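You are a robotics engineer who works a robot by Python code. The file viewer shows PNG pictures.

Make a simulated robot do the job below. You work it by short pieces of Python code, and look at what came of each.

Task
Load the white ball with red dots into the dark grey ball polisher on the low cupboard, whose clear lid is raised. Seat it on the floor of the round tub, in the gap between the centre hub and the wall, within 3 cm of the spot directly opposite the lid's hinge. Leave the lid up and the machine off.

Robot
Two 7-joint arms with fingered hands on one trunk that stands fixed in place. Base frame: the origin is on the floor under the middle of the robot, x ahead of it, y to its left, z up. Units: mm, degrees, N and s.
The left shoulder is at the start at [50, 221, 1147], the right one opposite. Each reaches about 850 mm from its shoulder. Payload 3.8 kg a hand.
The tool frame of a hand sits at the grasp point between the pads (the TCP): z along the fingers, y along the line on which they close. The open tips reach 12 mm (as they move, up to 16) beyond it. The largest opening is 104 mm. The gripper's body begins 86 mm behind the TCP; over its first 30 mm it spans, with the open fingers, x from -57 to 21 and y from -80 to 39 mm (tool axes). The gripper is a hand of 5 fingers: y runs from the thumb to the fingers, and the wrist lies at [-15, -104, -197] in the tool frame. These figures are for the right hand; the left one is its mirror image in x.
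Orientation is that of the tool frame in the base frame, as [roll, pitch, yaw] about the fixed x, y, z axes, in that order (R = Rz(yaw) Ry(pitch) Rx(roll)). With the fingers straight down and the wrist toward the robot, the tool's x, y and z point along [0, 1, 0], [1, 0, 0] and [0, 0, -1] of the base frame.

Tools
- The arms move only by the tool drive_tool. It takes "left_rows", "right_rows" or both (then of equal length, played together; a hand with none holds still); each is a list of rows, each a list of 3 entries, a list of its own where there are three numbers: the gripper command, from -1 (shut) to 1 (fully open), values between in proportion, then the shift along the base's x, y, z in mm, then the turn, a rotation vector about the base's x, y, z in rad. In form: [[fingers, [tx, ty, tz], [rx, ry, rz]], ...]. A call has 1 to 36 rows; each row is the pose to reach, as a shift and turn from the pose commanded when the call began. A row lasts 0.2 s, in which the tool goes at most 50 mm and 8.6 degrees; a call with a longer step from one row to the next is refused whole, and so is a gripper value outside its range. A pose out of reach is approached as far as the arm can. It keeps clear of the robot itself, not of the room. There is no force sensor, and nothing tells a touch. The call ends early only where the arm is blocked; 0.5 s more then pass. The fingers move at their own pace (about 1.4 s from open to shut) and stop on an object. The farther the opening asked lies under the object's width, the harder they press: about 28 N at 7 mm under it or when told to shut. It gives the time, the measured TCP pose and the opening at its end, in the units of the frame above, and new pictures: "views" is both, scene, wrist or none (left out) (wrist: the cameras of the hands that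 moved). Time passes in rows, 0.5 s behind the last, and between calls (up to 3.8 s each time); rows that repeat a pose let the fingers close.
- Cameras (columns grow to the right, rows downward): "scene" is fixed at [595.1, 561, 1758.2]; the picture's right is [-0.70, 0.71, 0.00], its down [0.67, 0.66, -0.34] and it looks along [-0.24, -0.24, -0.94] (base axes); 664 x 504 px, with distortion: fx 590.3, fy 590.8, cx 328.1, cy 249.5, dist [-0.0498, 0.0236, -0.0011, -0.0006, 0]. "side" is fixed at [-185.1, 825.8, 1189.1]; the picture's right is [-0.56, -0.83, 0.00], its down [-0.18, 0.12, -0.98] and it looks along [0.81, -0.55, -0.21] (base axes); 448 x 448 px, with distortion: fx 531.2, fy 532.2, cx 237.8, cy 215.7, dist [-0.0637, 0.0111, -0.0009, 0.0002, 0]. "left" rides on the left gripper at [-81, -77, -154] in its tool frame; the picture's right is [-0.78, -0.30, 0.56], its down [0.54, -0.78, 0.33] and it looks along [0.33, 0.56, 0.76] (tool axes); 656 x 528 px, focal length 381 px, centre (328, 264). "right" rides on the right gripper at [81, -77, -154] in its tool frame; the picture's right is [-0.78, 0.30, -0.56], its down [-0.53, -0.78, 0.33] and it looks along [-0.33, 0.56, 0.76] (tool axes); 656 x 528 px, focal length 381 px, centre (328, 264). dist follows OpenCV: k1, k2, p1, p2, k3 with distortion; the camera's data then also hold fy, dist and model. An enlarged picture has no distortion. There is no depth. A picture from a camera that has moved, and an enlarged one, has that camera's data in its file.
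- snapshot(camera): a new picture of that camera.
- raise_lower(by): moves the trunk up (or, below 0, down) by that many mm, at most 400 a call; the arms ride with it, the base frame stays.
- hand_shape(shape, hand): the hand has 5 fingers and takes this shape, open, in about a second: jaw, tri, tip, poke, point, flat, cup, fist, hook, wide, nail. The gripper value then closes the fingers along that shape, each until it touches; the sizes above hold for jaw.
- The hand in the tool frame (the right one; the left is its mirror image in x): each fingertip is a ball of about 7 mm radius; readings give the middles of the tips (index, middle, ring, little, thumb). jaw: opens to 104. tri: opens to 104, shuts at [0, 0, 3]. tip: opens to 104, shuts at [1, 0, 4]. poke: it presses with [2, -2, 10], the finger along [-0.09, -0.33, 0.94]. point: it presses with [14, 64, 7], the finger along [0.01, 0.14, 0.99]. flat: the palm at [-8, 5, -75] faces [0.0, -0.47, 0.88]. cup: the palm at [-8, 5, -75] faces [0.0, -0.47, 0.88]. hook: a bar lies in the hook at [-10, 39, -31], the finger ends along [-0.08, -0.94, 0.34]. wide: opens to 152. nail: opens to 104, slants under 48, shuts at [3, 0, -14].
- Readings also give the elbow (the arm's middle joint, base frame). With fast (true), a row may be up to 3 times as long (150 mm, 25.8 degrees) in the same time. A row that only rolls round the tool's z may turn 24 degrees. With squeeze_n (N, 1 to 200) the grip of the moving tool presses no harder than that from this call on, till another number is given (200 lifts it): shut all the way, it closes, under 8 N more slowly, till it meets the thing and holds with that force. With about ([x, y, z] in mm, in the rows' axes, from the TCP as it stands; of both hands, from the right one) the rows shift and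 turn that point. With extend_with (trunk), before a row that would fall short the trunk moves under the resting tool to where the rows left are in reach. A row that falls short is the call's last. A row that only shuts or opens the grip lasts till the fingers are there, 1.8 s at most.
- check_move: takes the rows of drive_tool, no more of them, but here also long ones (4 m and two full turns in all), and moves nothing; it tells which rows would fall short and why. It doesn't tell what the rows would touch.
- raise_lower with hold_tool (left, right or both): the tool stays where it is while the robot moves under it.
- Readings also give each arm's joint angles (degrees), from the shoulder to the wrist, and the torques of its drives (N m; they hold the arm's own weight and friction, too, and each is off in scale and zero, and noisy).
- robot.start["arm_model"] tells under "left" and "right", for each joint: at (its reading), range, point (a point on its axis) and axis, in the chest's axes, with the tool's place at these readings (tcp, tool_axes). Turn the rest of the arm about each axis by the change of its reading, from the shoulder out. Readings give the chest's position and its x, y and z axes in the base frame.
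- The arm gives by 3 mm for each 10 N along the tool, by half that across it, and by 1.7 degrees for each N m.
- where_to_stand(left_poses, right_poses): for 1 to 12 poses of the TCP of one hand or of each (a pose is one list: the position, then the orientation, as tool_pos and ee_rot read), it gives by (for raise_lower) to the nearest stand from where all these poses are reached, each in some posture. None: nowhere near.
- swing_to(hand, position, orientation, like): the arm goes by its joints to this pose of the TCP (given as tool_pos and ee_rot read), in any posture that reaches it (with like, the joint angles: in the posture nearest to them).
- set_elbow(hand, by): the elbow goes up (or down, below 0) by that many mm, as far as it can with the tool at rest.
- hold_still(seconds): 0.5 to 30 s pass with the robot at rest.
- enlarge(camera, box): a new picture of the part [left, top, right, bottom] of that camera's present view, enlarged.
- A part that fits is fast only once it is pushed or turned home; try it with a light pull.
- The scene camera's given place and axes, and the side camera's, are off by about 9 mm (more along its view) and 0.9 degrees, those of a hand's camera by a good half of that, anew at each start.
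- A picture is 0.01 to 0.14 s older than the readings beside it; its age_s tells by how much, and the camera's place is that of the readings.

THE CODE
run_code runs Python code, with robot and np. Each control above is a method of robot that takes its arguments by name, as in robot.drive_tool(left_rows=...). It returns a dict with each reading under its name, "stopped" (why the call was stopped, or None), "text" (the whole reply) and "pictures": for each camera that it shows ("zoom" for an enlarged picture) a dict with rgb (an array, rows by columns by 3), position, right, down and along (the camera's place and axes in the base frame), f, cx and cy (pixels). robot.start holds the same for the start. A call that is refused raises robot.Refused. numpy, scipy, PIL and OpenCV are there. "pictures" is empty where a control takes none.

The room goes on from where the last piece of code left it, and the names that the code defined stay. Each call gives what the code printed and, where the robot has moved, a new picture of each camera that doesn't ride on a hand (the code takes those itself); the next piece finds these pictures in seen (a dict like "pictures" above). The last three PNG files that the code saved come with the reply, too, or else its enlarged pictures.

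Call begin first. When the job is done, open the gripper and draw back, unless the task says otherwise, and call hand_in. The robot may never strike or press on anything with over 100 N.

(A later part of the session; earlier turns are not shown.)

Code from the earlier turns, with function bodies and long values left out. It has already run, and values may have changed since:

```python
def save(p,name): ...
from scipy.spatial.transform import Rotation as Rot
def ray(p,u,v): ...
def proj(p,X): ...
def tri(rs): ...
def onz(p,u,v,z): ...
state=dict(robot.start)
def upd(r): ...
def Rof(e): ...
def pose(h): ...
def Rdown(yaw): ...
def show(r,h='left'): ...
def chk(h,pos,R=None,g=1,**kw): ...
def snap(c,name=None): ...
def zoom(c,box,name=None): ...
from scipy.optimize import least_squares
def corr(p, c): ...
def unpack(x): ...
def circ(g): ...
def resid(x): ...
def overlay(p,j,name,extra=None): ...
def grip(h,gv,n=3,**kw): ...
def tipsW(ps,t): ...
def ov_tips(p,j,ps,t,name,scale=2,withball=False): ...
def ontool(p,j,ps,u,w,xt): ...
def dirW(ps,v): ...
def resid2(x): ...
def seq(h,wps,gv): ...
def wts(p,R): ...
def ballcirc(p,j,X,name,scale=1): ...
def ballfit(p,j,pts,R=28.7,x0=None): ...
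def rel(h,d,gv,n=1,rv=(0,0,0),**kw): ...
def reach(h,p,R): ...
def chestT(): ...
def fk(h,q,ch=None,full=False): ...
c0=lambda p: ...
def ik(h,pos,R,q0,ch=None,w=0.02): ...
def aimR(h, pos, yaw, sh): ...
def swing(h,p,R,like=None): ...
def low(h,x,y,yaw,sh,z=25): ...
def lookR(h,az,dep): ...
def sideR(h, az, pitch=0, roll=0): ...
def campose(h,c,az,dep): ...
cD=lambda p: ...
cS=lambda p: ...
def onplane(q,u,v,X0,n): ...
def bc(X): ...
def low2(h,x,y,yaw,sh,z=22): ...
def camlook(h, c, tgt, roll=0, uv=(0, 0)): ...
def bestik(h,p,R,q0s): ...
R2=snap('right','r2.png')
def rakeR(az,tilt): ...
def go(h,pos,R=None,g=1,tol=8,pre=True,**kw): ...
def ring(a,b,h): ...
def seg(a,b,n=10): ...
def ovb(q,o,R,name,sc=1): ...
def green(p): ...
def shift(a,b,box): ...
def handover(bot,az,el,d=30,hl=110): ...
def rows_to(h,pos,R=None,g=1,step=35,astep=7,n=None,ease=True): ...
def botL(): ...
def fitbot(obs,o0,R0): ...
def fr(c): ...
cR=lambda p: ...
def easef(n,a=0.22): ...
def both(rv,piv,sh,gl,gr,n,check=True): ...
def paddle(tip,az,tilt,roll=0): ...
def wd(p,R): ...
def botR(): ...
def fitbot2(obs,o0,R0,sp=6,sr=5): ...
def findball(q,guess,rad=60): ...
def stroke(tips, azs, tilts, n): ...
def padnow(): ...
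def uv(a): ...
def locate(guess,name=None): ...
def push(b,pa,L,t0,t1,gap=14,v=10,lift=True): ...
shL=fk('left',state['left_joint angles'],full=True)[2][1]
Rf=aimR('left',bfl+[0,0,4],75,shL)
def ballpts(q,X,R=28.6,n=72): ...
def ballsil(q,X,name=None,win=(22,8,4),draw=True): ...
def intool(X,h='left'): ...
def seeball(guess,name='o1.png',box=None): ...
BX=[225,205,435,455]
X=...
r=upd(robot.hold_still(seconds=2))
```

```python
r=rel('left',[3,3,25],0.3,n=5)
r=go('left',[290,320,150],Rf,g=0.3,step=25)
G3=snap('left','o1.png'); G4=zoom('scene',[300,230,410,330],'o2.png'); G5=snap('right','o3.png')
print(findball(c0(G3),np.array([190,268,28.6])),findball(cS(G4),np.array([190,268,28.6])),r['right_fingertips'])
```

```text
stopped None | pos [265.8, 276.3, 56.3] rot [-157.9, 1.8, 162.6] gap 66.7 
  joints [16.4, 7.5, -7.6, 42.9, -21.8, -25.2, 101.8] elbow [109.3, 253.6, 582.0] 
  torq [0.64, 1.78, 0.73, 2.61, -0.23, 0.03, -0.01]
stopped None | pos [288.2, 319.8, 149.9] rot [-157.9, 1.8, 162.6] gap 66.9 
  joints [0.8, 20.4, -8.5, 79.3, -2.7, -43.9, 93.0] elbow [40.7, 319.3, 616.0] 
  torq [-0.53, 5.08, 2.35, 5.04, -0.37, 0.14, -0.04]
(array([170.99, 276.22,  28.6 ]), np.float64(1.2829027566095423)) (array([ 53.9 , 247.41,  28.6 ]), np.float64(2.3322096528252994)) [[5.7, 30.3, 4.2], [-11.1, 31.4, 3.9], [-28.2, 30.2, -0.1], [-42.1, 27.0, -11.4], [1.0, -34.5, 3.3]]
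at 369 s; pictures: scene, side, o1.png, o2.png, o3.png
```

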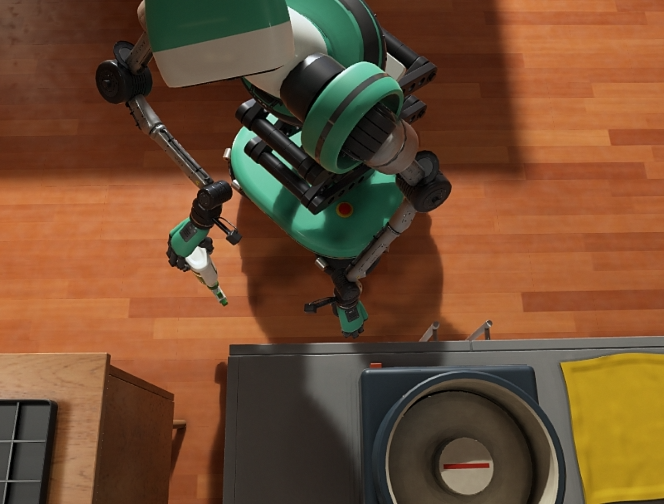

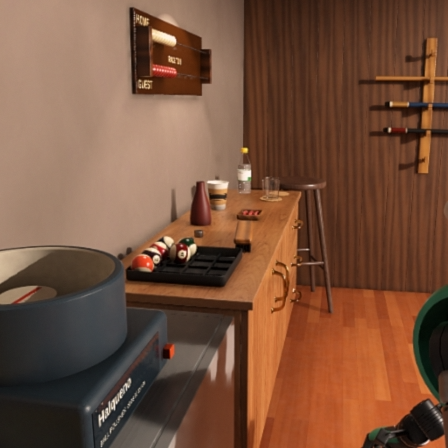

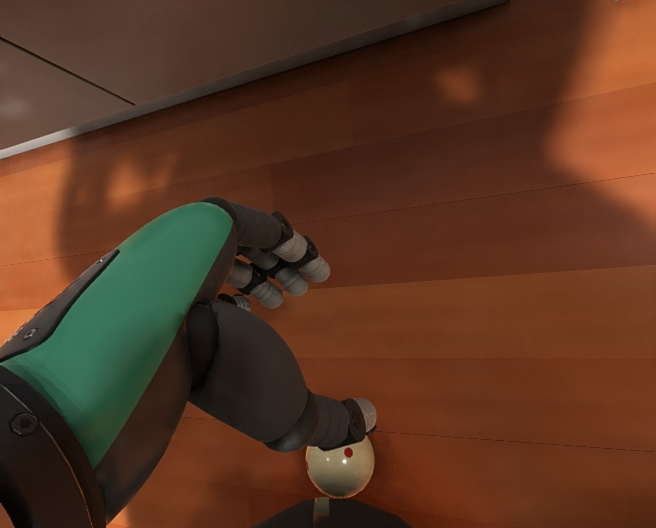

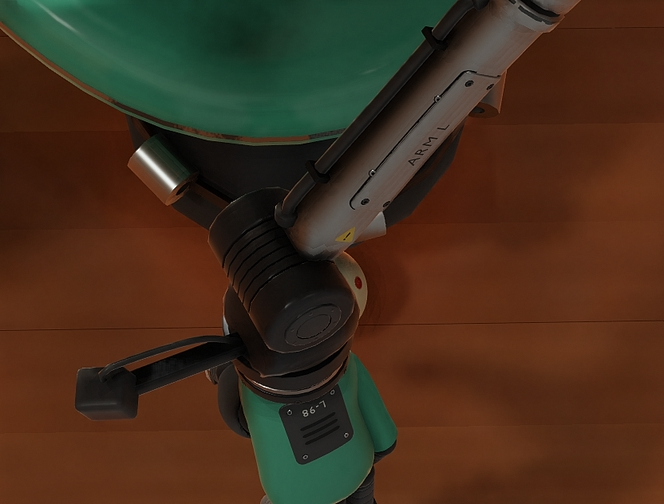

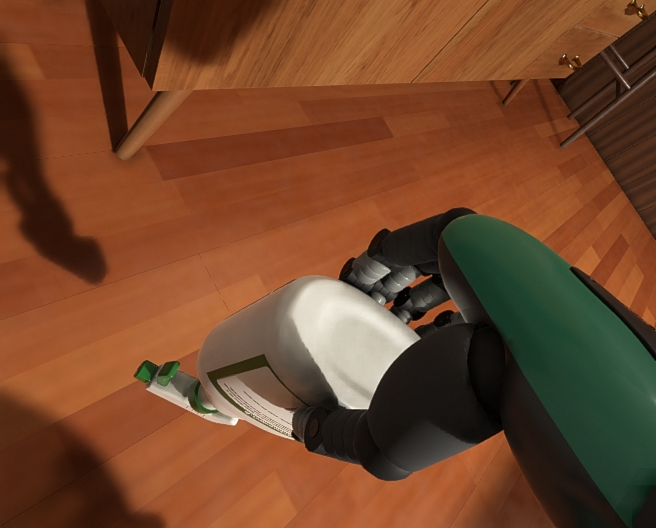

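```python
ql=np.array(state['left_joint angles']); bfl=np.array([178,280,28.6])
for c in ([330,330,300],[260,430,300]):
  for roll in (-150,-110,-70,110,150,180):
    p,R=camlook('left',np.array(c,float),bfl,roll,(100,0))
    q,e1,e2=ik('left',p,R,ql); print(c,roll,np.round(p),np.round(q),round(e1,1),round(e2,1),np.round(fk('left',q,full=True)[2][[3,5]].ravel()))
```

```text
[330, 330, 300] -150 [218. 356. 148.] [ 21.  25.  -4.  47.  44. -62.  -2.] 0.0 0.0 [134. 341. 603. 310. 430. 338.]
[330, 330, 300] -110 [254. 358. 128.] [ 45.  18.   6.  11.  33. -58. -55.] 7.8 3.0 [251. 316. 610. 361. 422. 318.]
[330, 330, 300] -70 [284. 333. 115.] [ 48.  14.  -2.  11.  34. -61. -87.] 18.1 6.9 [267. 293. 609. 395. 373. 316.]
[330, 330, 300] 110 [202. 269. 173.] [  1.   7.   3.  82.   5. -80. 116.] 0.0 0.0 [ 34. 258. 604. 277. 285. 383.]
[330, 330, 300] 150 [191. 309. 172.] [ -0.  23.  -4.  79.  26. -68.  78.] 0.0 0.0 [ 39. 335. 624. 260. 352. 381.]
[330, 330, 300] 180 [199. 337. 163.] [  7.  28.  -7.  67.  39. -61.  41.] 0.0 0.0 [ 75. 355. 621. 275. 399. 363.]
[260, 430, 300] -150 [159. 369. 151.] [  9.  21.  20.  45.  57. -60.   8.] 0.0 0.0 [ 77. 334. 610. 178. 490. 338.]
[260, 430, 300] -110 [183. 394. 130.] [ 32.  25.  27.  11.  53. -58. -48.] 11.5 4.5 [183. 358. 612. 216. 512. 323.]
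[260, 430, 300] -70 [222. 396. 117.] [ 39.  31. -55.  11. -54.  54.  99.] 23.9 9.2 [209. 351. 613. 271. 497. 324.]
[260, 430, 300] 110 [206. 295. 178.] [  1.   3.  20.  80.  22. -82. 133.] 0.0 0.0 [ 35. 248. 603. 253. 363. 385.]
[260, 430, 300] 150 [171. 316. 176.] [ -7.  15.  13.  77.  39. -66.  95.] 0.0 0.0 [  3. 304. 632. 195. 400. 382.]
[260, 430, 300] 180 [157. 342. 166.] [ -4.  20.  13.  66.  52. -58.  55.] 0.0 0.0 [ 20. 328. 631. 173. 445. 364.]
at 369 s; pictures: none, as the robot has not moved
```

```python
p,R=camlook('left',np.array([375,320,300.]),bfl,165,(110,-20)); print(p)
r=go('left',p,R,g=0.3,step=25)
G6=snap('left','o1.png'); G7=zoom('scene',[300,230,410,330],'o2.png')
X,n=ballsil(c0(G6),bfl); print(X,n)
```

```text
[218.91 327.46 191.43]
stopped None | pos [220.9, 327.1, 192.1] rot [-125.2, -22.6, 146.1] gap 66.9 
  joints [12.4, 31.0, -13.4, 70.9, 36.2, -76.6, 59.4] elbow [101.6, 364.5, 619.3] 
  torq [2.47, 7.12, 2.52, 3.37, -0.16, -0.41, 0.04]
[171.3  270.82  29.67] 60
at 372 s; pictures: scene, side, o1.png, o2.png
```

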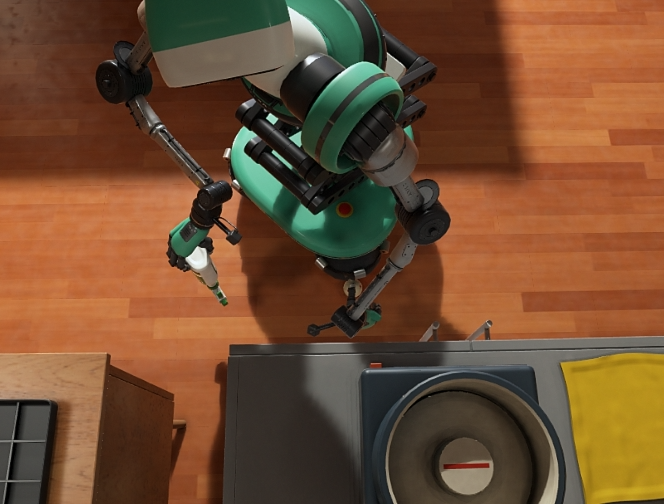

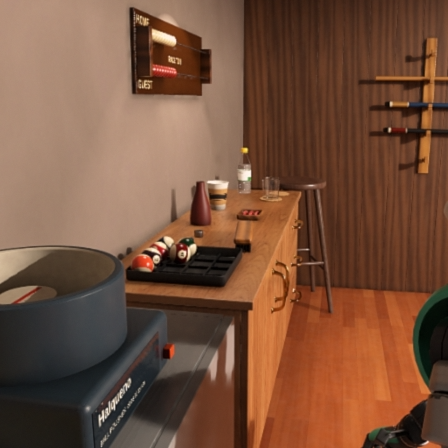

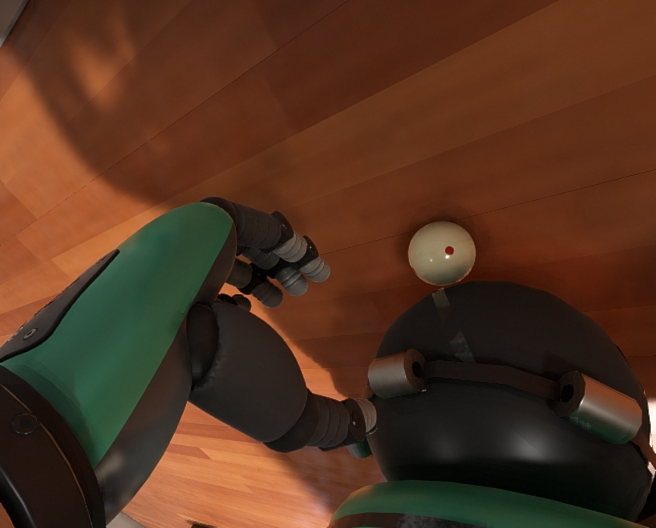

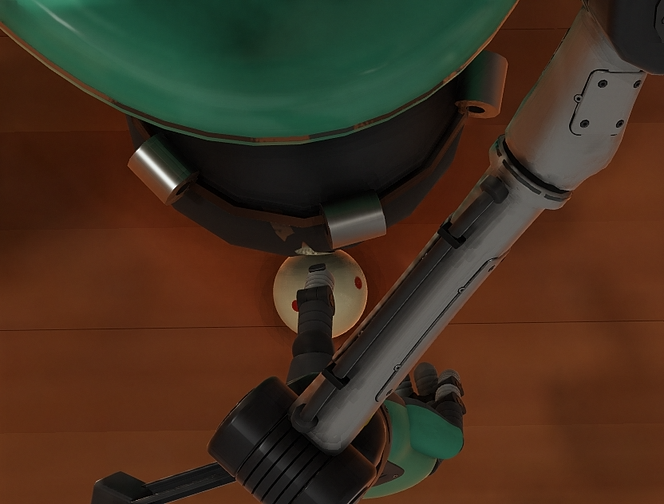

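```python
wobs=[(c0(G6),u,v) for u,v in [(385,335),(430,293),(490,282),(560,298),(610,338),(642,390)]]+[(cS(G7),u,v) for u,v in [(230,245),(300,255),(390,228),(440,190)]]+[(cR(R2),u,v) for u,v in [(137,255),(130,295),(100,328),(45,347),(125,210)]]
rs=[ray(*o) for o in wobs]
s=least_squares(lambda x:[np.linalg.norm(np.cross(x[:3]-o,d))-x[3] for o,d in rs]+[(x[2]-x[3])*0.5],[110,185,110,110]); WH=s.x; print(WH,np.round(s.fun,1))
bfl=np.array([171.5,271.5,28.6]); d=bfl-WH[:3]; print(np.linalg.norm(d)-WH[3]-28.6,np.hypot(*d[:2]),np.degrees(np.arctan2(d[1],d[0])))
r=go('left',[250,380,200],Rof([-150,0,150]),g=1,step=25)
r=upd(robot.hand_shape(shape='point',hand='left')); print(r['left_fingertips'],r['left_finger_gap'])
PT_=np.array([-14,63,0.])
def fingerR(tip,yaw,lean,sh,v=np.array([-29,167,197.])):
    # wrist->tip leaning inward (toward -y of the hand) by lean from the vertical
    d=np.r_[-np.sin(np.radians(lean))*uv(yaw)[:2],-np.cos(np.radians(lean))]; R=Rdown(yaw); a=R.apply(v/np.linalg.norm(v)); ax=np.cross(a,d)
    return Rot.from_rotvec(ax/np.linalg.norm(ax)*np.arccos(a@d))*R
for pa in (-30,-15):
  tip=bfl-uv(pa)*48+[0,0,4]
  for yaw in (65,85):
    for lean in (5,12,19):
      R=fingerR(tip,yaw,lean,shL); p=tip-R.apply(PT_)
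      t=robot.check_move(left_rows=seq('left',[(p+uv(yaw)*50+[0,0,50],R),(p,R),(p+uv(pa)*30,R)],1))['text'].split('\n')[0]
      print(pa,yaw,lean,np.round(tip),round(np.linalg.norm(tip-WH[:3])-WH[3]),t[:130])
```

```text
[102.59 183.04 105.03 106.92] [-3.6 -1.9 -3.1 -1.  -1.6 -1.5  2.3  1.4  1.3  3.9 -0.3  4.3  3.7 -2.7
 -0.6 -0.9]
0.1832605657356865 112.13691326371838 52.08138552393262
stopped None | pos [249.8, 380.7, 199.9] rot [-149.8, 0.1, 150.1] gap 98.3 
  joints [-9.5, 34.5, -2.6, 88.0, 25.0, -43.5, 67.6] elbow [17.0, 386.1, 666.0] 
  torq [-1.72, 7.57, 3.53, 3.76, -0.13, 0.26, -0.02]
[[-13.7, 62.6, 0.2], [9.6, -7.9, -55.2], [25.3, -11.2, -57.7], [38.7, -10.0, -63.1], [-18.7, 32.8, -26.7]] 0.1
-30 65 5 [130. 296.  33.] 30 every row is in reach
-30 65 12 [130. 296.  33.] 30 every row is in reach
-30 65 19 [130. 296.  33.] 30 every row is in reach
-30 85 5 [130. 296.  33.] 30 left hand would fall short: row 2, 3 (row 2: the arm would meet the robot's body; short by 9.0 mm and 0.0 degrees; no clear postur
-30 85 12 [130. 296.  33.] 30 every row is in reach
-30 85 19 [130. 296.  33.] 30 every row is in reach
-15 65 5 [125. 284.  33.] 19 left hand would fall short: row 2, 3 (row 2: the arm would meet the robot's body; short by 18.0 mm and 0.0 degrees; no clear postu
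-15 65 12 [125. 284.  33.] 19 every row is in reach
-15 65 19 [125. 284.  33.] 19 every row is in reach
-15 85 5 [125. 284.  33.] 19 left hand would fall short: row 2, 3 (row 2: the arm would meet the robot's body; short by 26.0 mm and 0.0 degrees; no clear postu
-15 85 12 [125. 284.  33.] 19 left hand would fall short: row 2, 3 (row 2: the arm would meet the robot's body; short by 12.0 mm and 0.0 degrees; no clear postu
-15 85 19 [125. 284.  33.] 19 every row is in reach
at 375 s; pictures: scene, side
```

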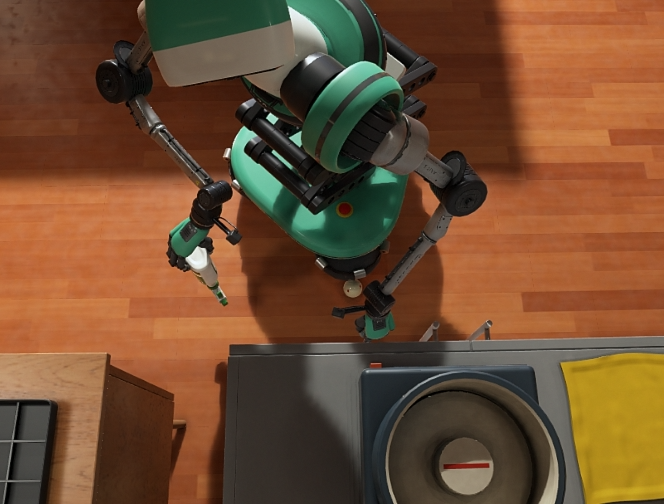

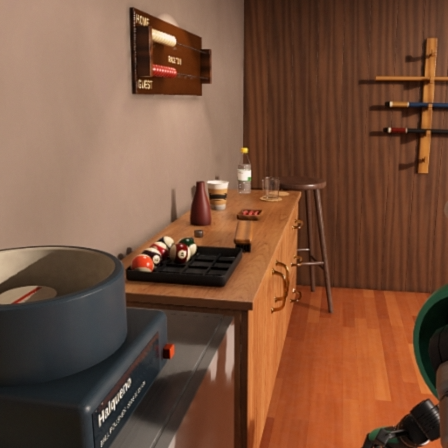

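```python
pa=-17; Rp=fingerR(None,68,16,shL); tipA=bfl-uv(pa)*52+[0,0,2]
r=go('left',tipA+uv(68)*55+[0,0,60]-Rp.apply(PT_),Rp,g=1,step=25)
print(r['left_fingertips'],tipsW(pose('left'),r['left_fingertips']))
r=go('left',tipA+uv(68)*18+[0,0,12]-Rp.apply(PT_),Rp,g=1,step=15)
print(tipsW(pose('left'),r['left_fingertips']))
P1=snap('left'); X,n=ballsil(c0(P1),bfl,'o1.png'); print(X,n); P2=zoom('scene',[310,240,420,340],'o2.png')
```

```text
stopped None | pos [119.1, 309.7, 142.2] rot [-123.7, -5.3, 152.8] gap 0.1 
  joints [-2.1, 30.5, -12.0, 62.9, 57.9, -45.3, 40.5] elbow [40.6, 364.8, 638.0] 
  torq [-2.86, 7.24, 1.84, 1.72, 0.02, -0.29, 0.07]
[[-13.4, 59.1, 2.3], [10.1, -7.8, -56.1], [25.1, -10.1, -62.3], [36.8, -9.5, -67.2], [-17.0, 31.2, -27.1]] [[140.94 333.19  90.73]
 [132.6  350.37 180.59]
 [121.53 360.42 187.3 ]
 [113.37 369.58 190.6 ]
 [151.48 337.87 129.76]]
stopped None | pos [103.9, 278.9, 97.8] rot [-123.7, -5.3, 152.8] gap 0.1 
  joints [6.9, 22.5, -14.7, 45.6, 58.1, -39.2, 32.8] elbow [67.9, 329.1, 611.5] 
  torq [-2.4, 6.06, 1.28, 1.24, -0.09, -0.15, 0.09]
[[125.74 302.39  46.33]
 [117.4  319.57 136.19]
 [106.33 329.62 142.9 ]
 [ 98.17 338.78 146.2 ]
 [136.28 307.07  85.36]]
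[169.52 271.24  27.6 ] 59
at 379 s; pictures: scene, side, o1.png, o2.png
```

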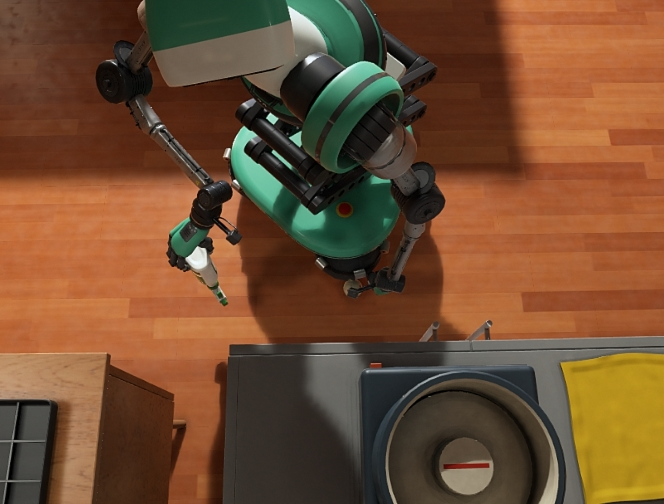

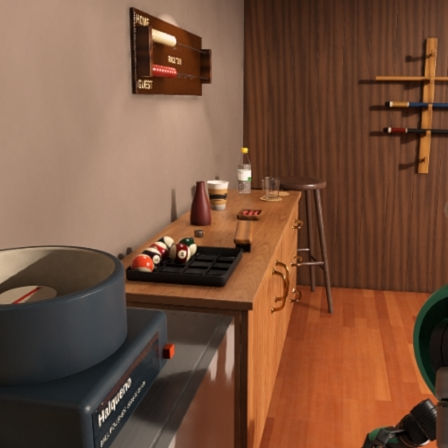

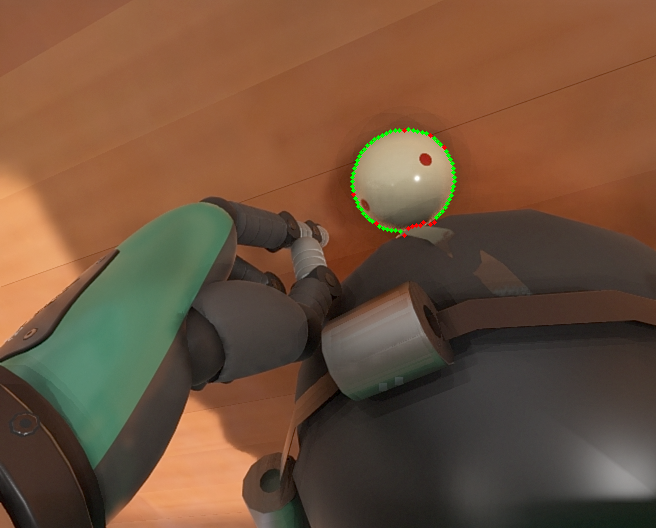

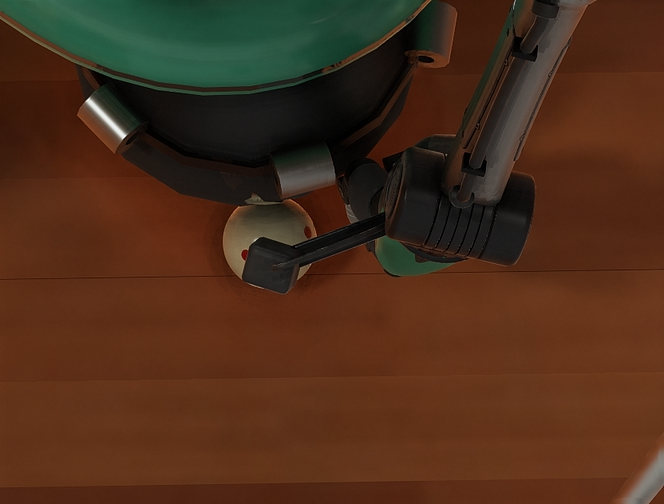

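```python
psP=pose('left')
rb=tri([ray(c0(P1),385,340),ray(cS(P2),303,168),ray(c0(G6),397,373),ray(cR(R2),38,140)]); ra=tri([ray(c0(G6),598,408),ray(cS(P2),108,118),ray(cR(R2),85,204)]); rc=tri([ray(c0(P1),275,500),ray(cS(P2),432,35)]); print(rb,ra,rc)
for nm,a,b in [('mcp',(290,325),(365,182)),('ip',(315,288),(356,205))]:
    t=tri([ray(c0(P1),*a),ray(cS(P2),*b)]); print(nm,t,psP[1].inv().apply(t[0]-psP[0]))
r=rel('left',uv(80)*35+[0,0,10],1,n=3)
def caps(a,b,r,n=5): return [np.r_[p,r] for p in np.linspace(a,b,n)]
HM=np.array(caps([-12,36,-72],[-13,54,-38],10)+caps([-13,54,-38],[-13.5,60,1],8.5)+caps([-3,-48,-100],[-14,-18,-56],17)+caps([-14,-18,-56],[-17,31,-27],11)
   +caps([10,32,-35],[45,22,-42],11)+caps([10,-8,-55],[40,-10,-62],10)+caps([0,20,-78],[45,15,-80],15)+caps([5,-45,-115],[35,-45,-115],25)+caps([15,-70,-150],[15,-104,-197],42)+[np.array([-81,-77,-154,24])])
ROL=np.array([ra[0],rb[0],rc[0]])
def clear(p,R,HM=HM):
    W=p+R.apply(HM[:,:3]); dr=(np.linalg.norm(W[:,None]-ROL[None],axis=2)-HM[:,3:4]-21).min(); dw=(np.linalg.norm(W-WH[:3],axis=1)-HM[:,3]-WH[3]-3).min(); return dr,dw
print('before',clear(*psP))
PT_=np.array([-13.4,59.5,2.])
def fingerR2(yaw,laz,lean,v=np.array([-28.4,163.5,199.])):
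    d=np.r_[-np.sin(np.radians(lean))*uv(laz)[:2],-np.cos(np.radians(lean))]; R=Rdown(yaw); a=R.apply(v/np.linalg.norm(v)); ax=np.cross(a,d)
    return Rot.from_rotvec(ax/np.linalg.norm(ax)*np.arccos(a@d))*R
bfl=np.array([170.3,271.3,28.6]); res=[]
for pa in (-32,-22):
  for zt in (32,42):
    for yaw in range(-40,130,15):
      for laz in range(60,170,15):
        for lean in (14,18,22,26,30):
            R=fingerR2(yaw,laz,lean); t0=np.r_[(bfl-uv(pa)*46)[:2],zt]; t1=t0+uv(pa)*30
            if max(np.linalg.norm(t-R.apply(PT_)+R.apply([15,-104,-197])-shL) for t in (t0,t1))>618: continue
            c=min(min(clear(t-R.apply(PT_),R)) for t in (t0,t1)); res.append((round(c,1),pa,zt,yaw,laz,lean))
res.sort(reverse=True); print(res[:12]); print([x for x in res if x[1]==-22][:6])
```

```text
(array([156.69, 276.88, 152.26]), [0.7, 1.7, 1.3, 1.2]) (array([212.81, 177.36, 154.12]), [1.6, 1.3, 1.2]) (array([ 47.54, 276.33, 154.58]), [1.2, 1.2])
mcp (array([135.13, 305.72, 139.15]), [1.6, 1.6]) [-11.63 -14.29 -55.36]
ip (array([144.28, 305.36, 123.58]), [5.2, 5.2]) [-21.33   0.11 -50.4 ]
stopped None | pos [109.4, 313.2, 108.2] rot [-123.7, -5.3, 152.7] gap 0.1 
  joints [6.6, 25.5, -12.5, 45.8, 61.4, -41.8, 29.2] elbow [68.2, 342.7, 612.2] 
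  torq [-2.53, 7.11, 1.75, 0.51, 0.06, -0.28, -0.03]
before (np.float64(-3.6103756304227232), np.float64(3.4216577020598464))
[(np.float64(0.2), -32, 42, -25, 60, 22), (np.float64(-0.2), -32, 42, -25, 75, 22), (np.float64(-0.5), -32, 32, -25, 60, 18), (np.float64(-0.7), -32, 32, -25, 75, 18), (np.float64(-0.8), -32, 42, -10, 60, 22), (np.float64(-1.1), -32, 42, -10, 75, 22), (np.float64(-1.2), -22, 32, -10, 60, 22), (np.float64(-1.2), -22, 32, -25, 60, 22), (np.float64(-1.3), -32, 42, -40, 60, 22), (np.float64(-1.4), -32, 42, -25, 90, 22), (np.float64(-1.5), -32, 42, 5, 75, 22), (np.float64(-1.6), -32, 32, -25, 90, 18)]
[(np.float64(-1.2), -22, 32, -10, 60, 22), (np.float64(-1.2), -22, 32, -25, 60, 22), (np.float64(-3.5), -22, 42, -10, 60, 22), (np.float64(-3.8), -22, 42, -10, 75, 22), (np.float64(-3.9), -22, 42, -25, 75, 22), (np.float64(-3.9), -22, 42, -25, 60, 22)]
at 380 s; pictures: scene, side
```

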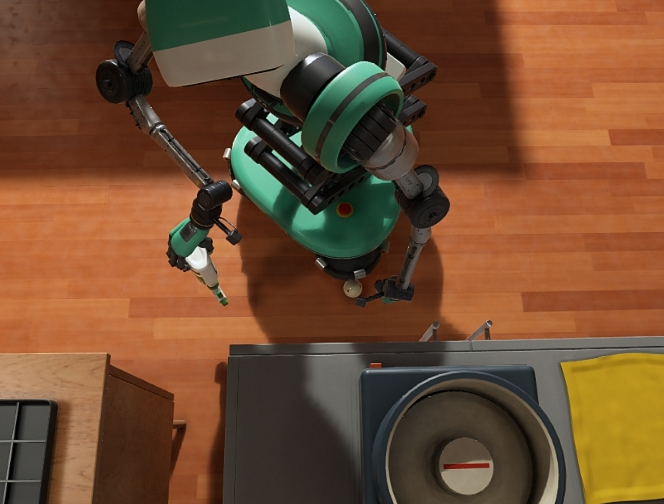

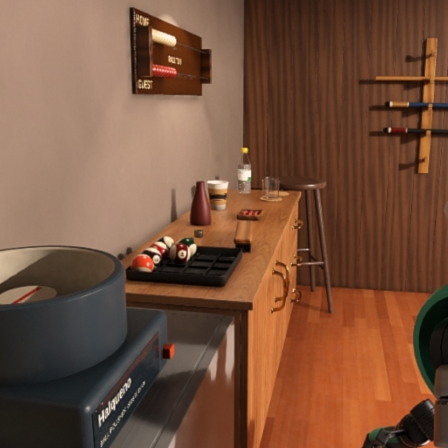

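```python
r=go('left',[170,400,190],None,g=1,step=25)
r=upd(robot.hand_shape(shape='flat',hand='left')); r=upd(robot.hold_still(seconds=0.5)); print(r['left_fingertips'])
P3=snap('left','o1.png'); P4=zoom('scene',[330,250,440,350],'o2.png')
```

```text
stopped None | pos [171.0, 399.1, 190.7] rot [-123.7, -5.3, 152.7] gap 0.1 
  joints [-0.6, 40.5, -6.9, 64.2, 67.4, -54.3, 35.6] elbow [61.4, 407.9, 665.3] 
  torq [-1.35, 10.3, 3.4, 1.63, 0.16, -0.3, -0.01]
[[-11.8, 95.5, -25.2], [11.4, 106.4, -18.8], [32.7, 98.3, -24.1], [55.6, 74.9, -34.7], [-41.3, 56.1, -46.4]]
at 383 s; pictures: scene, side, o1.png, o2.png
```

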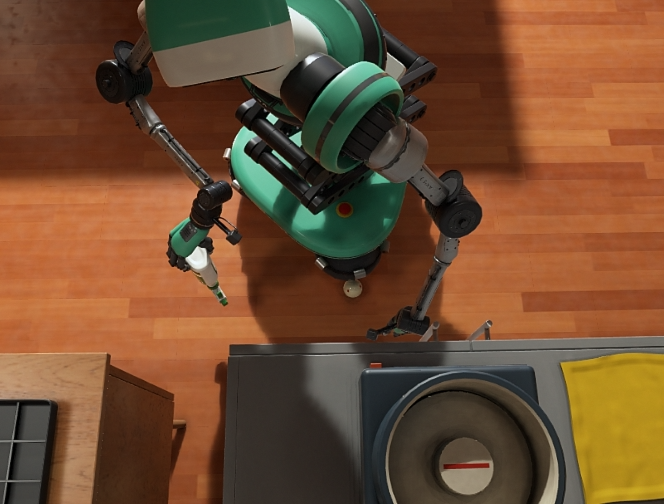

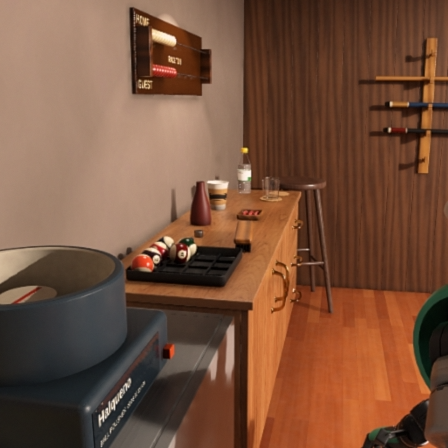

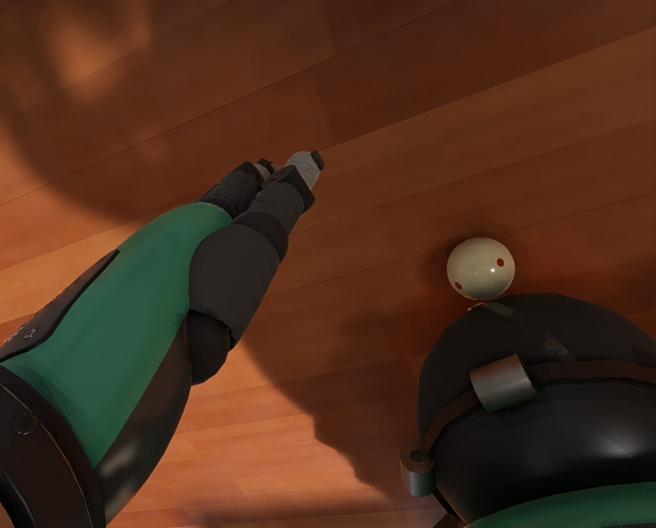

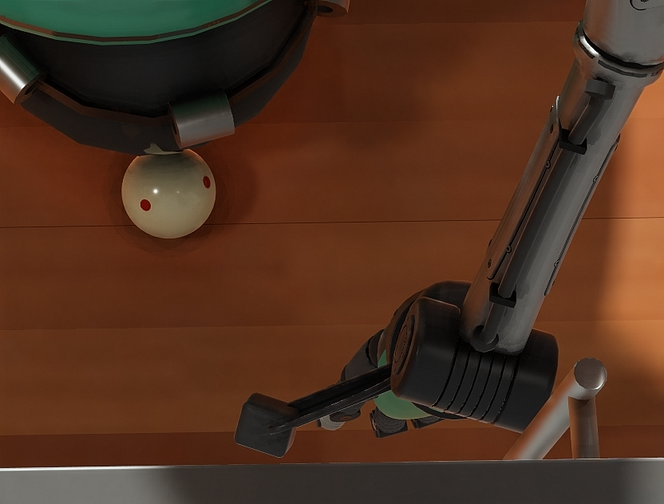

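```python
FT=np.array(state['left_fingertips'])
HF=np.array(caps([-8,30,-76],FT[0],9,7)+caps([11,34,-76],FT[1],9,7)+caps([29,30,-78],FT[2],9,7)+caps([46,22,-80],FT[3],8.5,7)
   +caps([-8,-42,-112],[-30,0,-82],17)+caps([-30,0,-82],FT[4],10.5)+caps([0,10,-84],[45,5,-86],16)+caps([5,-45,-115],[35,-45,-115],25)+caps([15,-70,-150],[15,-104,-197],42)+[np.array([-81,-77,-154,24])])
res=[]
for k in (0,1):
  v=FT[k]-np.array([15,-104,-197.])
  for pa in (-32,-20,135):
    for zt in (20,28,38):
      for yaw in range(-60,200,20):
        for laz in range(0,150,15):
          for lean in (16,20,24,28,32):
            R=fingerR2(yaw,laz,lean,v); dh=np.sqrt(35.8**2-(zt-28.6)**2); tc=np.r_[(bfl-uv(pa)*dh)[:2],zt]; t0=tc-uv(pa)*10; t1=tc+uv(pa)*20
            if max(np.linalg.norm(t+R.apply(-v)-shL) for t in (t0,t1))>618: continue
            W=tc+R.apply(HF[:,:3]-FT[k])
            if (W[:,2]-HF[:,3]).min()<3: continue
            db=np.linalg.norm(W-bfl,axis=1)-HF[:,3]-28.6; db[7*k+5:7*k+7]=9
            if db.min()<1: continue
            c=min(min(clear(t-R.apply(FT[k]),R,HF)) for t in (t0,t1)); res.append((round(float(c),1),k,pa,zt,yaw,laz,lean))
res.sort(reverse=True)
for pa in (-32,-20,135): print([x for x in res if x[2]==pa][:6])
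```

```text
[(0.4, 0, -32, 38, 80, 75, 24), (-2.5, 0, -32, 38, 80, 60, 24), (-3.3, 0, -32, 28, 80, 75, 20), (-4.5, 0, -32, 28, 80, 60, 20), (-6.8, 0, -32, 38, 80, 75, 20), (-6.9, 0, -32, 38, 60, 30, 24)]
[(-5.3, 0, -20, 38, 80, 60, 24), (-7.9, 0, -20, 38, 80, 75, 24), (-8.4, 0, -20, 38, 80, 90, 24), (-10.5, 0, -20, 38, 60, 30, 24), (-12.2, 0, -20, 38, 80, 45, 24), (-12.2, 0, -20, 28, 80, 75, 20)]
[(-8.5, 0, 135, 20, 180, 45, 20), (-10.4, 0, 135, 28, 180, 30, 20), (-10.7, 0, 135, 28, 180, 15, 20), (-10.8, 0, 135, 28, 180, 45, 20), (-11.7, 0, 135, 20, 180, 30, 16), (-12.1, 0, 135, 28, 180, 0, 20)]
at 383 s; pictures: none, as the robot has not moved
```

```python
res=[]; sd=uv(-33)
for k in (0,1):
  v=FT[k]-np.array([15,-104,-197.])
  for pa in (-60,-70):
    for zt in (20,28,38):
      for yaw in range(-40,200,10):
        for laz in range(15,135,15):
          for lean in (12,16,20,24,28):
            R=fingerR2(yaw,laz,lean,v); dh=np.sqrt(35.8**2-(zt-28.6)**2); tc=np.r_[(bfl-uv(pa)*dh)[:2],zt]; t0=tc-sd*25; t1=tc+sd*30
            if max(np.linalg.norm(t+R.apply(-v)-shL) for t in (t0,t1))>616: continue
            W=tc+R.apply(HF[:,:3]-FT[k])
            if (W[:,2]-HF[:,3]).min()<5: continue
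            db=np.linalg.norm(W-bfl,axis=1)-HF[:,3]-28.6; db[7*k+5:7*k+7]=9
            if db.min()<2: continue
            c=min(min(clear(t-R.apply(FT[k]),R,HF)) for t in (t0,tc,t1)); res.append((round(float(c),1),k,pa,zt,yaw,laz,lean))
res.sort(reverse=True)
for pa in (-60,-70): print([x for x in res if x[2]==pa][:8])
```

```text
[(6.7, 0, -60, 38, 60, 30, 24), (4.8, 0, -60, 38, 70, 60, 20), (2.4, 0, -60, 38, 80, 75, 20), (2.3, 0, -60, 38, 80, 90, 20), (2.2, 0, -60, 38, 70, 75, 20), (1.0, 0, -60, 38, 70, 45, 20), (0.7, 0, -60, 38, 70, 30, 24), (0.6, 0, -60, 28, 70, 60, 16)]
[(12.1, 0, -70, 38, 60, 30, 24), (9.2, 0, -70, 38, 70, 60, 20), (7.6, 0, -70, 38, 70, 75, 20), (6.1, 0, -70, 28, 60, 30, 20), (5.9, 0, -70, 38, 80, 90, 20), (5.9, 0, -70, 38, 80, 75, 20), (5.7, 0, -70, 38, 60, 15, 24), (5.6, 0, -70, 38, 70, 30, 24)]
at 383 s; pictures: none, as the robot has not moved
```

```python
v=FT[0]-np.array([15,-104,-197.]); Rt=fingerR2(60,30,24,v); pa=-64
tc=np.r_[(bfl-uv(pa)*34.5)[:2],38]; t0=tc-sd*25
r=go('left',t0+uv(60)*50+[0,0,50]-Rt.apply(FT[0]),Rt,g=1,step=25)
r=go('left',t0-Rt.apply(FT[0]),Rt,g=1,step=12)
W=tipsW(pose('left'),r['left_fingertips']); print(W,t0,clear(*pose('left'),HF))
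P5=snap('left'); X,n=ballsil(c0(P5),bfl,'o1.png'); print(X,n); P6=zoom('scene',[310,240,420,340],'o2.png')
```

```text
stopped None | pos [141.1, 304.6, 168.3] rot [-109.8, -17.8, 147.9] gap 96.1 
  joints [13.0, 31.6, -19.2, 53.2, 59.3, -67.6, 43.3] elbow [103.2, 365.0, 620.0] 
  torq [-0.35, 8.8, 2.24, 1.49, 0.13, -0.46, 0.03]
stopped None | pos [115.8, 262.1, 120.5] rot [-109.5, -17.9, 147.8] gap 96.1 
  joints [20.8, 21.6, -21.8, 33.7, 56.9, -59.1, 36.9] elbow [132.7, 321.3, 595.3] 
  torq [0.17, 6.02, 1.12, 1.07, -0.13, -0.43, 0.13]
[[133.72 316.56  39.21]
 [110.54 328.33  34.53]
 [ 97.05 339.53  50.03]
 [ 88.33 349.42  81.47]
 [172.11 302.25  72.95]] [134.21 315.92  38.  ] (np.float64(8.653333393831005), np.float64(19.911483284585543))
[167.78 271.28  29.36] 69
at 387 s; pictures: scene, side, o1.png, o2.png
```

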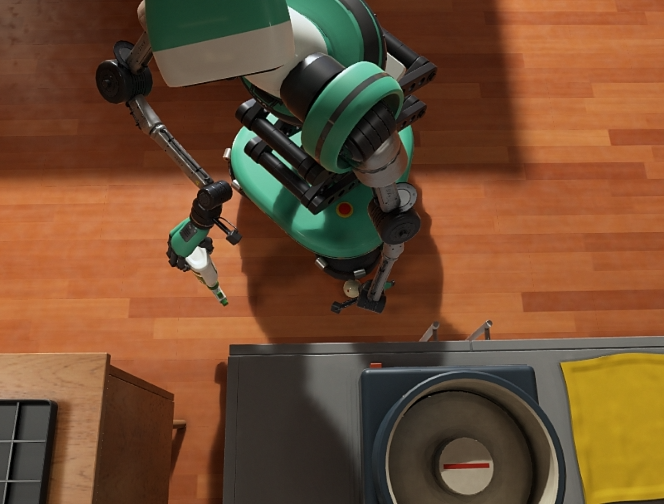

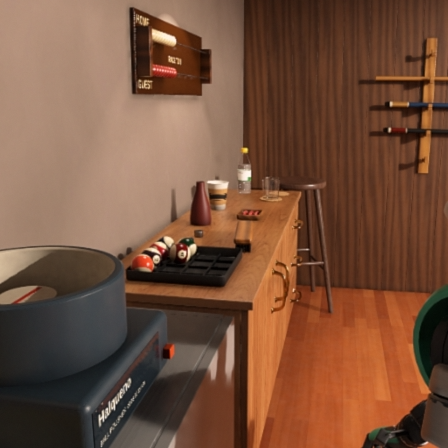

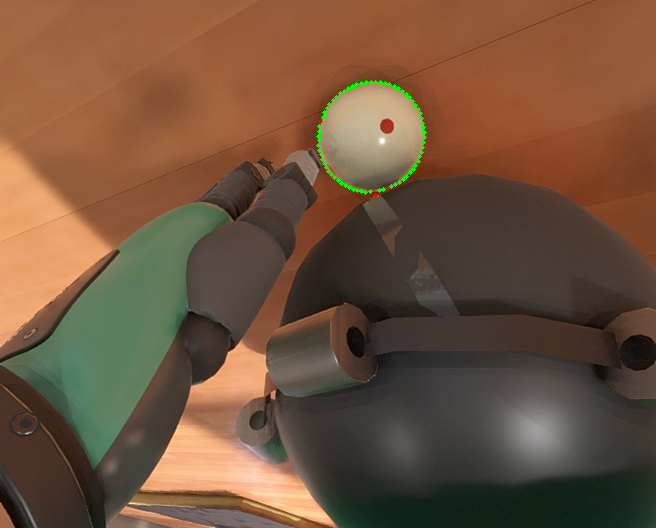

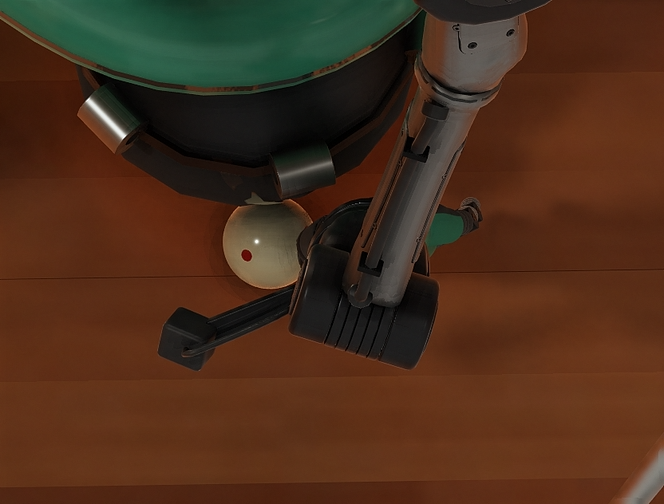

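```python
n_=uv(57)
rows=[[1,(-n_*3).tolist(),[0,0,0]],[1,(-n_*3).tolist(),[0,0,0]],[1,(-n_*3+sd*28).tolist(),[0,0,0]],[1,(-n_*3+sd*58).tolist(),[0,0,0]],[1,(-n_*3+sd*58).tolist(),[0,0,0]],[1,(n_*20+sd*50+[0,0,15]).tolist(),[0,0,0]],[1,(n_*45+sd*45+[0,0,45]).tolist(),[0,0,0]]]
print(robot.check_move(left_rows=rows)['text'].split('\n')[0])
r=upd(robot.drive_tool(left_rows=rows)); show(r)
r=upd(robot.hold_still(seconds=1.5))
P7=snap('left','o1.png'); print(findball(c0(P7),np.array([270,200,28.6])),findball(cS(snap('scene')),np.array([270,200,28.6])))
```

```text
every row is in reach
stopped None | pos [178.1, 274.3, 165.5] rot [-109.7, -17.9, 147.8] gap 96.1 
  joints [17.5, 28.5, -20.2, 53.1, 55.7, -70.1, 47.5] elbow [122.6, 350.5, 610.0] 
  torq [2.33, 6.7, 2.61, 2.01, 0.23, -0.59, 0.04]
(array([  5.05, 337.27,  28.6 ]), np.float64(1.2862538987520988)) (array([ 17.59, 315.15,  28.6 ]), np.float64(1.656138297821128))
at 392 s; pictures: scene, side, o1.png
```

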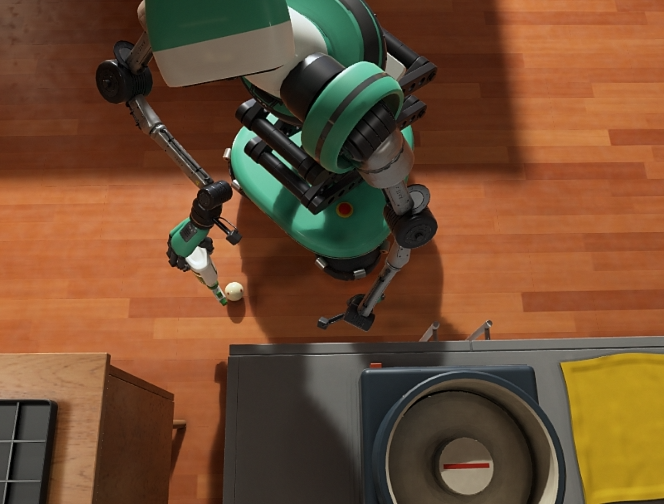

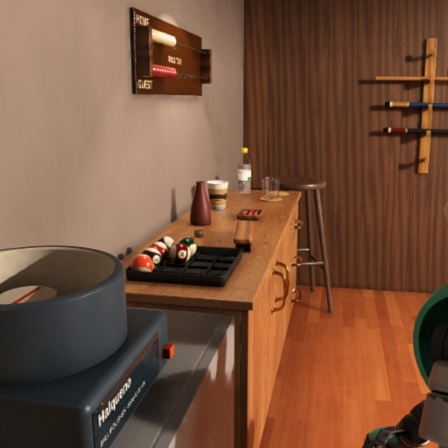

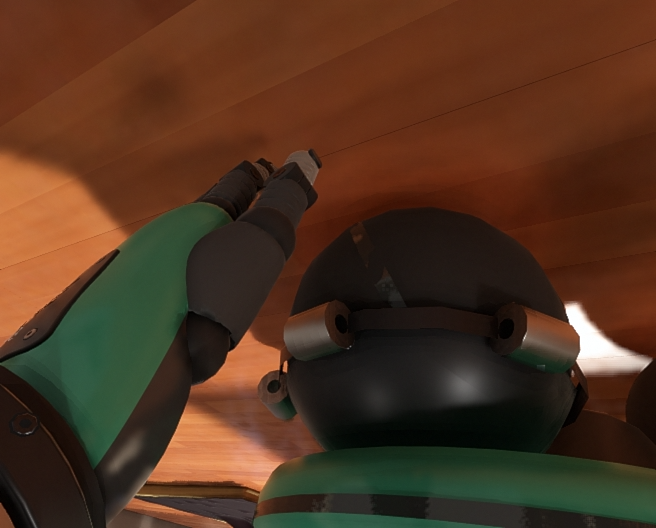

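```python
r=go('left',[200,430,330],Rof([-160,0,130]),g=1)
r=upd(robot.hand_shape(shape='jaw',hand='left'))
S=snap('scene'); K=snap('right','o1.png'); print(findball(cS(S),np.array([430,20,28.6])),findball(cR(K),np.array([430,20,28.6])),padnow())
```

```text
stopped None | pos [200.3, 428.9, 328.3] rot [-159.7, -0.1, 129.6] gap 96.1 
  joints [-49.7, 46.2, 19.4, 116.5, 17.5, -33.1, 68.8] elbow [-35.5, 439.4, 810.1] 
  torq [-4.46, 2.42, 4.14, 2.78, -0.29, 0.24, -0.02]
(array([ 485.37, -167.41,   28.6 ]), np.float64(0.45624622444305574)) (array([430.7 ,  14.58,  28.6 ]), np.float64(1.5751875827934976)) (array([469.72,   2.7 , 128.94]), np.float64(-10.160075032121728), np.float64(-0.4954622728808594))
at 395 s; pictures: scene, side, o1.png
```

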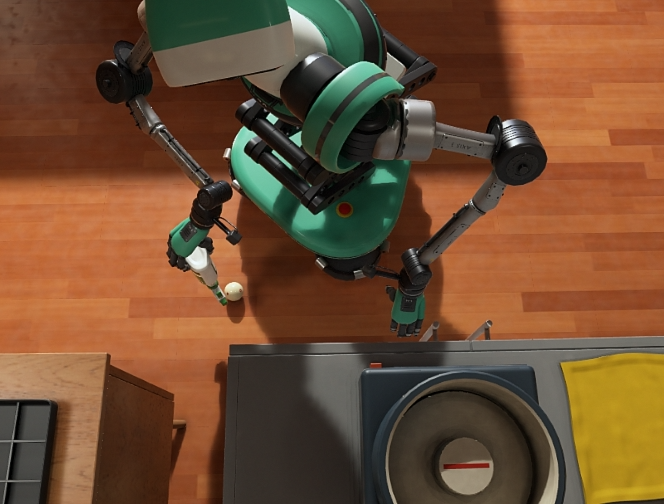

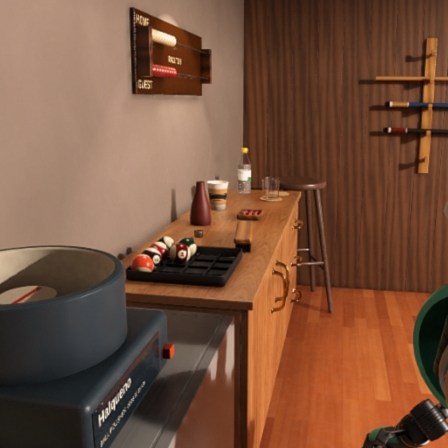

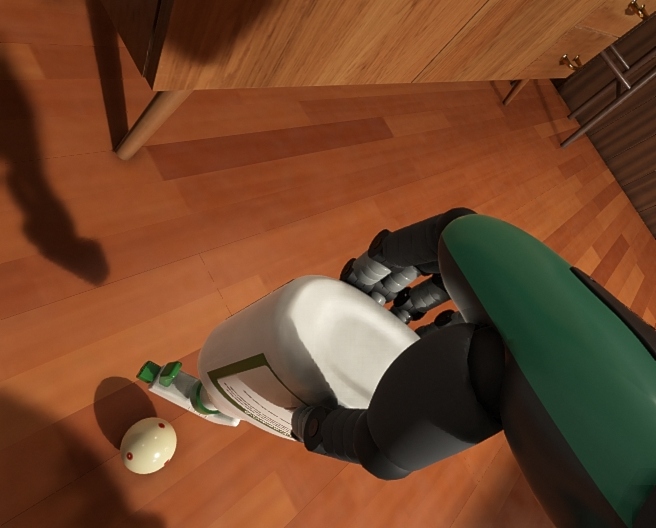

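```python
bfl=np.array([430.7,14.6,28.6]); GOAL=np.array([264,255,28.6])
for gx,gy in ((264,255),(270,245),(258,268)):
  for yaw in (115,125,135):
    G_=np.array([gx,gy,28.6]); R=aimR('left',G_+[0,0,4],yaw,shL); p=G_-R.apply([2.7,0,4.5])
    t=robot.check_move(left_rows=seq('left',[(p+[10,20,120],R),(p+[0,0,40],R),(p,R)],0.4))['text'].split('\n')[0]
    print(gx,gy,yaw,np.round(p,1),np.round(np.degrees(np.arcsin(-R.apply([0,1,0])[2])),1),np.round(np.degrees(np.arcsin(-R.apply([1,0,0])[2])),1),t[:120])
pa=125
ps=[paddle(np.r_[(bfl+uv(pa)*s)[:2],22]-uv(pa)*42,-55,tl) for s,tl in ((-15,0),(150,-8),(290,-25))]+[paddle(np.r_[GOAL[:2],9]-uv(pa)*36,-55,-45)]
print([round(wd(*x)) for x in ps],robot.check_move(right_rows=seq('right',ps,-1))['text'].split('\n')[0][:160])
```

```text
264 255 115 [265.4 257.9  32.7] 28.4 4.0 every row is in reach
264 255 125 [264.9 258.2  32.7] 29.8 3.8 every row is in reach
264 255 135 [264.3 258.4  32.6] 31.1 3.3 every row is in reach
270 245 115 [271.4 247.9  32.7] 29.2 4.1 every row is in reach
270 245 125 [270.8 248.2  32.6] 30.6 3.8 every row is in reach
270 245 135 [270.2 248.4  32.6] 31.9 3.2 every row is in reach
258 268 115 [259.5 270.8  32.8] 27.5 4.0 every row is in reach
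258 268 125 [258.9 271.1  32.7] 28.8 3.9 every row is in reach
258 268 135 [258.3 271.3  32.7] 30.2 3.6 every row is in reach
[536, 554, 560, 585] every row is in reach
at 395 s; pictures: scene, side
```

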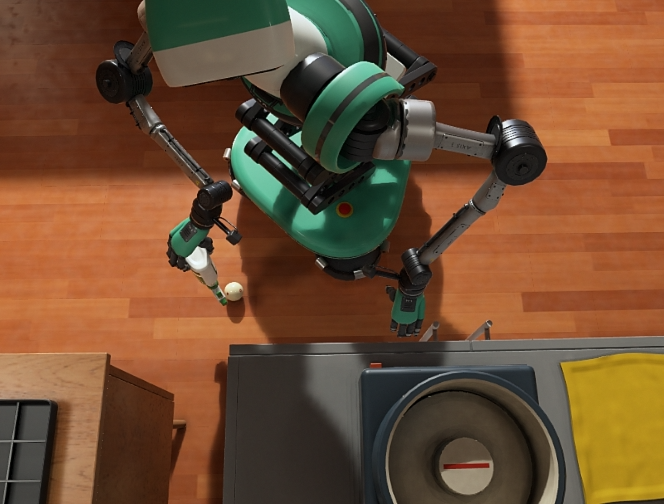

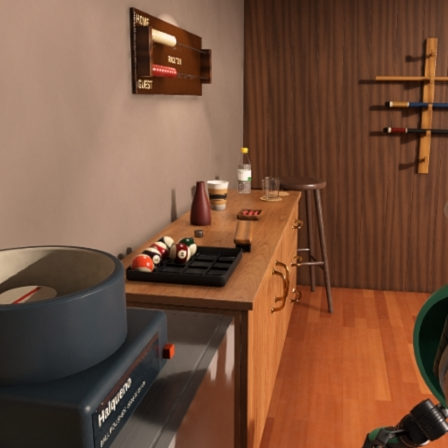

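```python
r=push(bfl,125,140,0,-6,gap=18,v=6)
r=upd(robot.hold_still(seconds=1))
K=snap('right','o1.png'); a=findball(cR(K),bfl+uv(125)*146); print(a,padnow())
```

```text
stopped None | pos [463.3, -33.0, 340.0] rot [178.4, -1.8, 35.8] gap 40.6 
  joints [59.2, 13.6, -83.0, 88.3, 0.0, -104.3, 130.1] elbow [297.1, -261.5, 615.7] 
  torq [10.63, -4.01, 4.62, 7.1, -1.42, -0.75, 0.12]
stopped None | pos [469.5, -33.8, 276.0] rot [178.0, -2.2, 35.5] gap 41.0 
  joints [57.2, 8.7, -84.6, 72.8, -2.1, -93.7, 133.1] elbow [287.9, -235.2, 610.0] 
  torq [11.01, -4.58, 3.93, 6.42, -1.3, -0.95, 0.09]
stopped None | pos [390.1, 74.5, 273.8] rot [-175.7, -1.8, 35.2] gap 40.9 
  joints [51.3, -5.6, -86.2, 64.7, -2.9, -95.3, 137.4] elbow [258.8, -164.0, 601.6] 
  torq [8.12, -9.13, 2.48, 7.46, -0.99, -0.73, 0.09]
[[5.7, 30.3, 4.2], [-11.0, 30.7, 3.9], [-27.7, 30.7, 0.5], [-42.6, 27.0, -13.3], [0.2, -37.0, 3.3]] 405.1
(array([351.8 , 138.84,  28.6 ]), np.float64(1.4893708908357364)) (array([372.67,  94.83,  23.37]), np.float64(-55.19666187889261), np.float64(-5.984684175064339))
at 406 s; pictures: scene, side, o1.png
```

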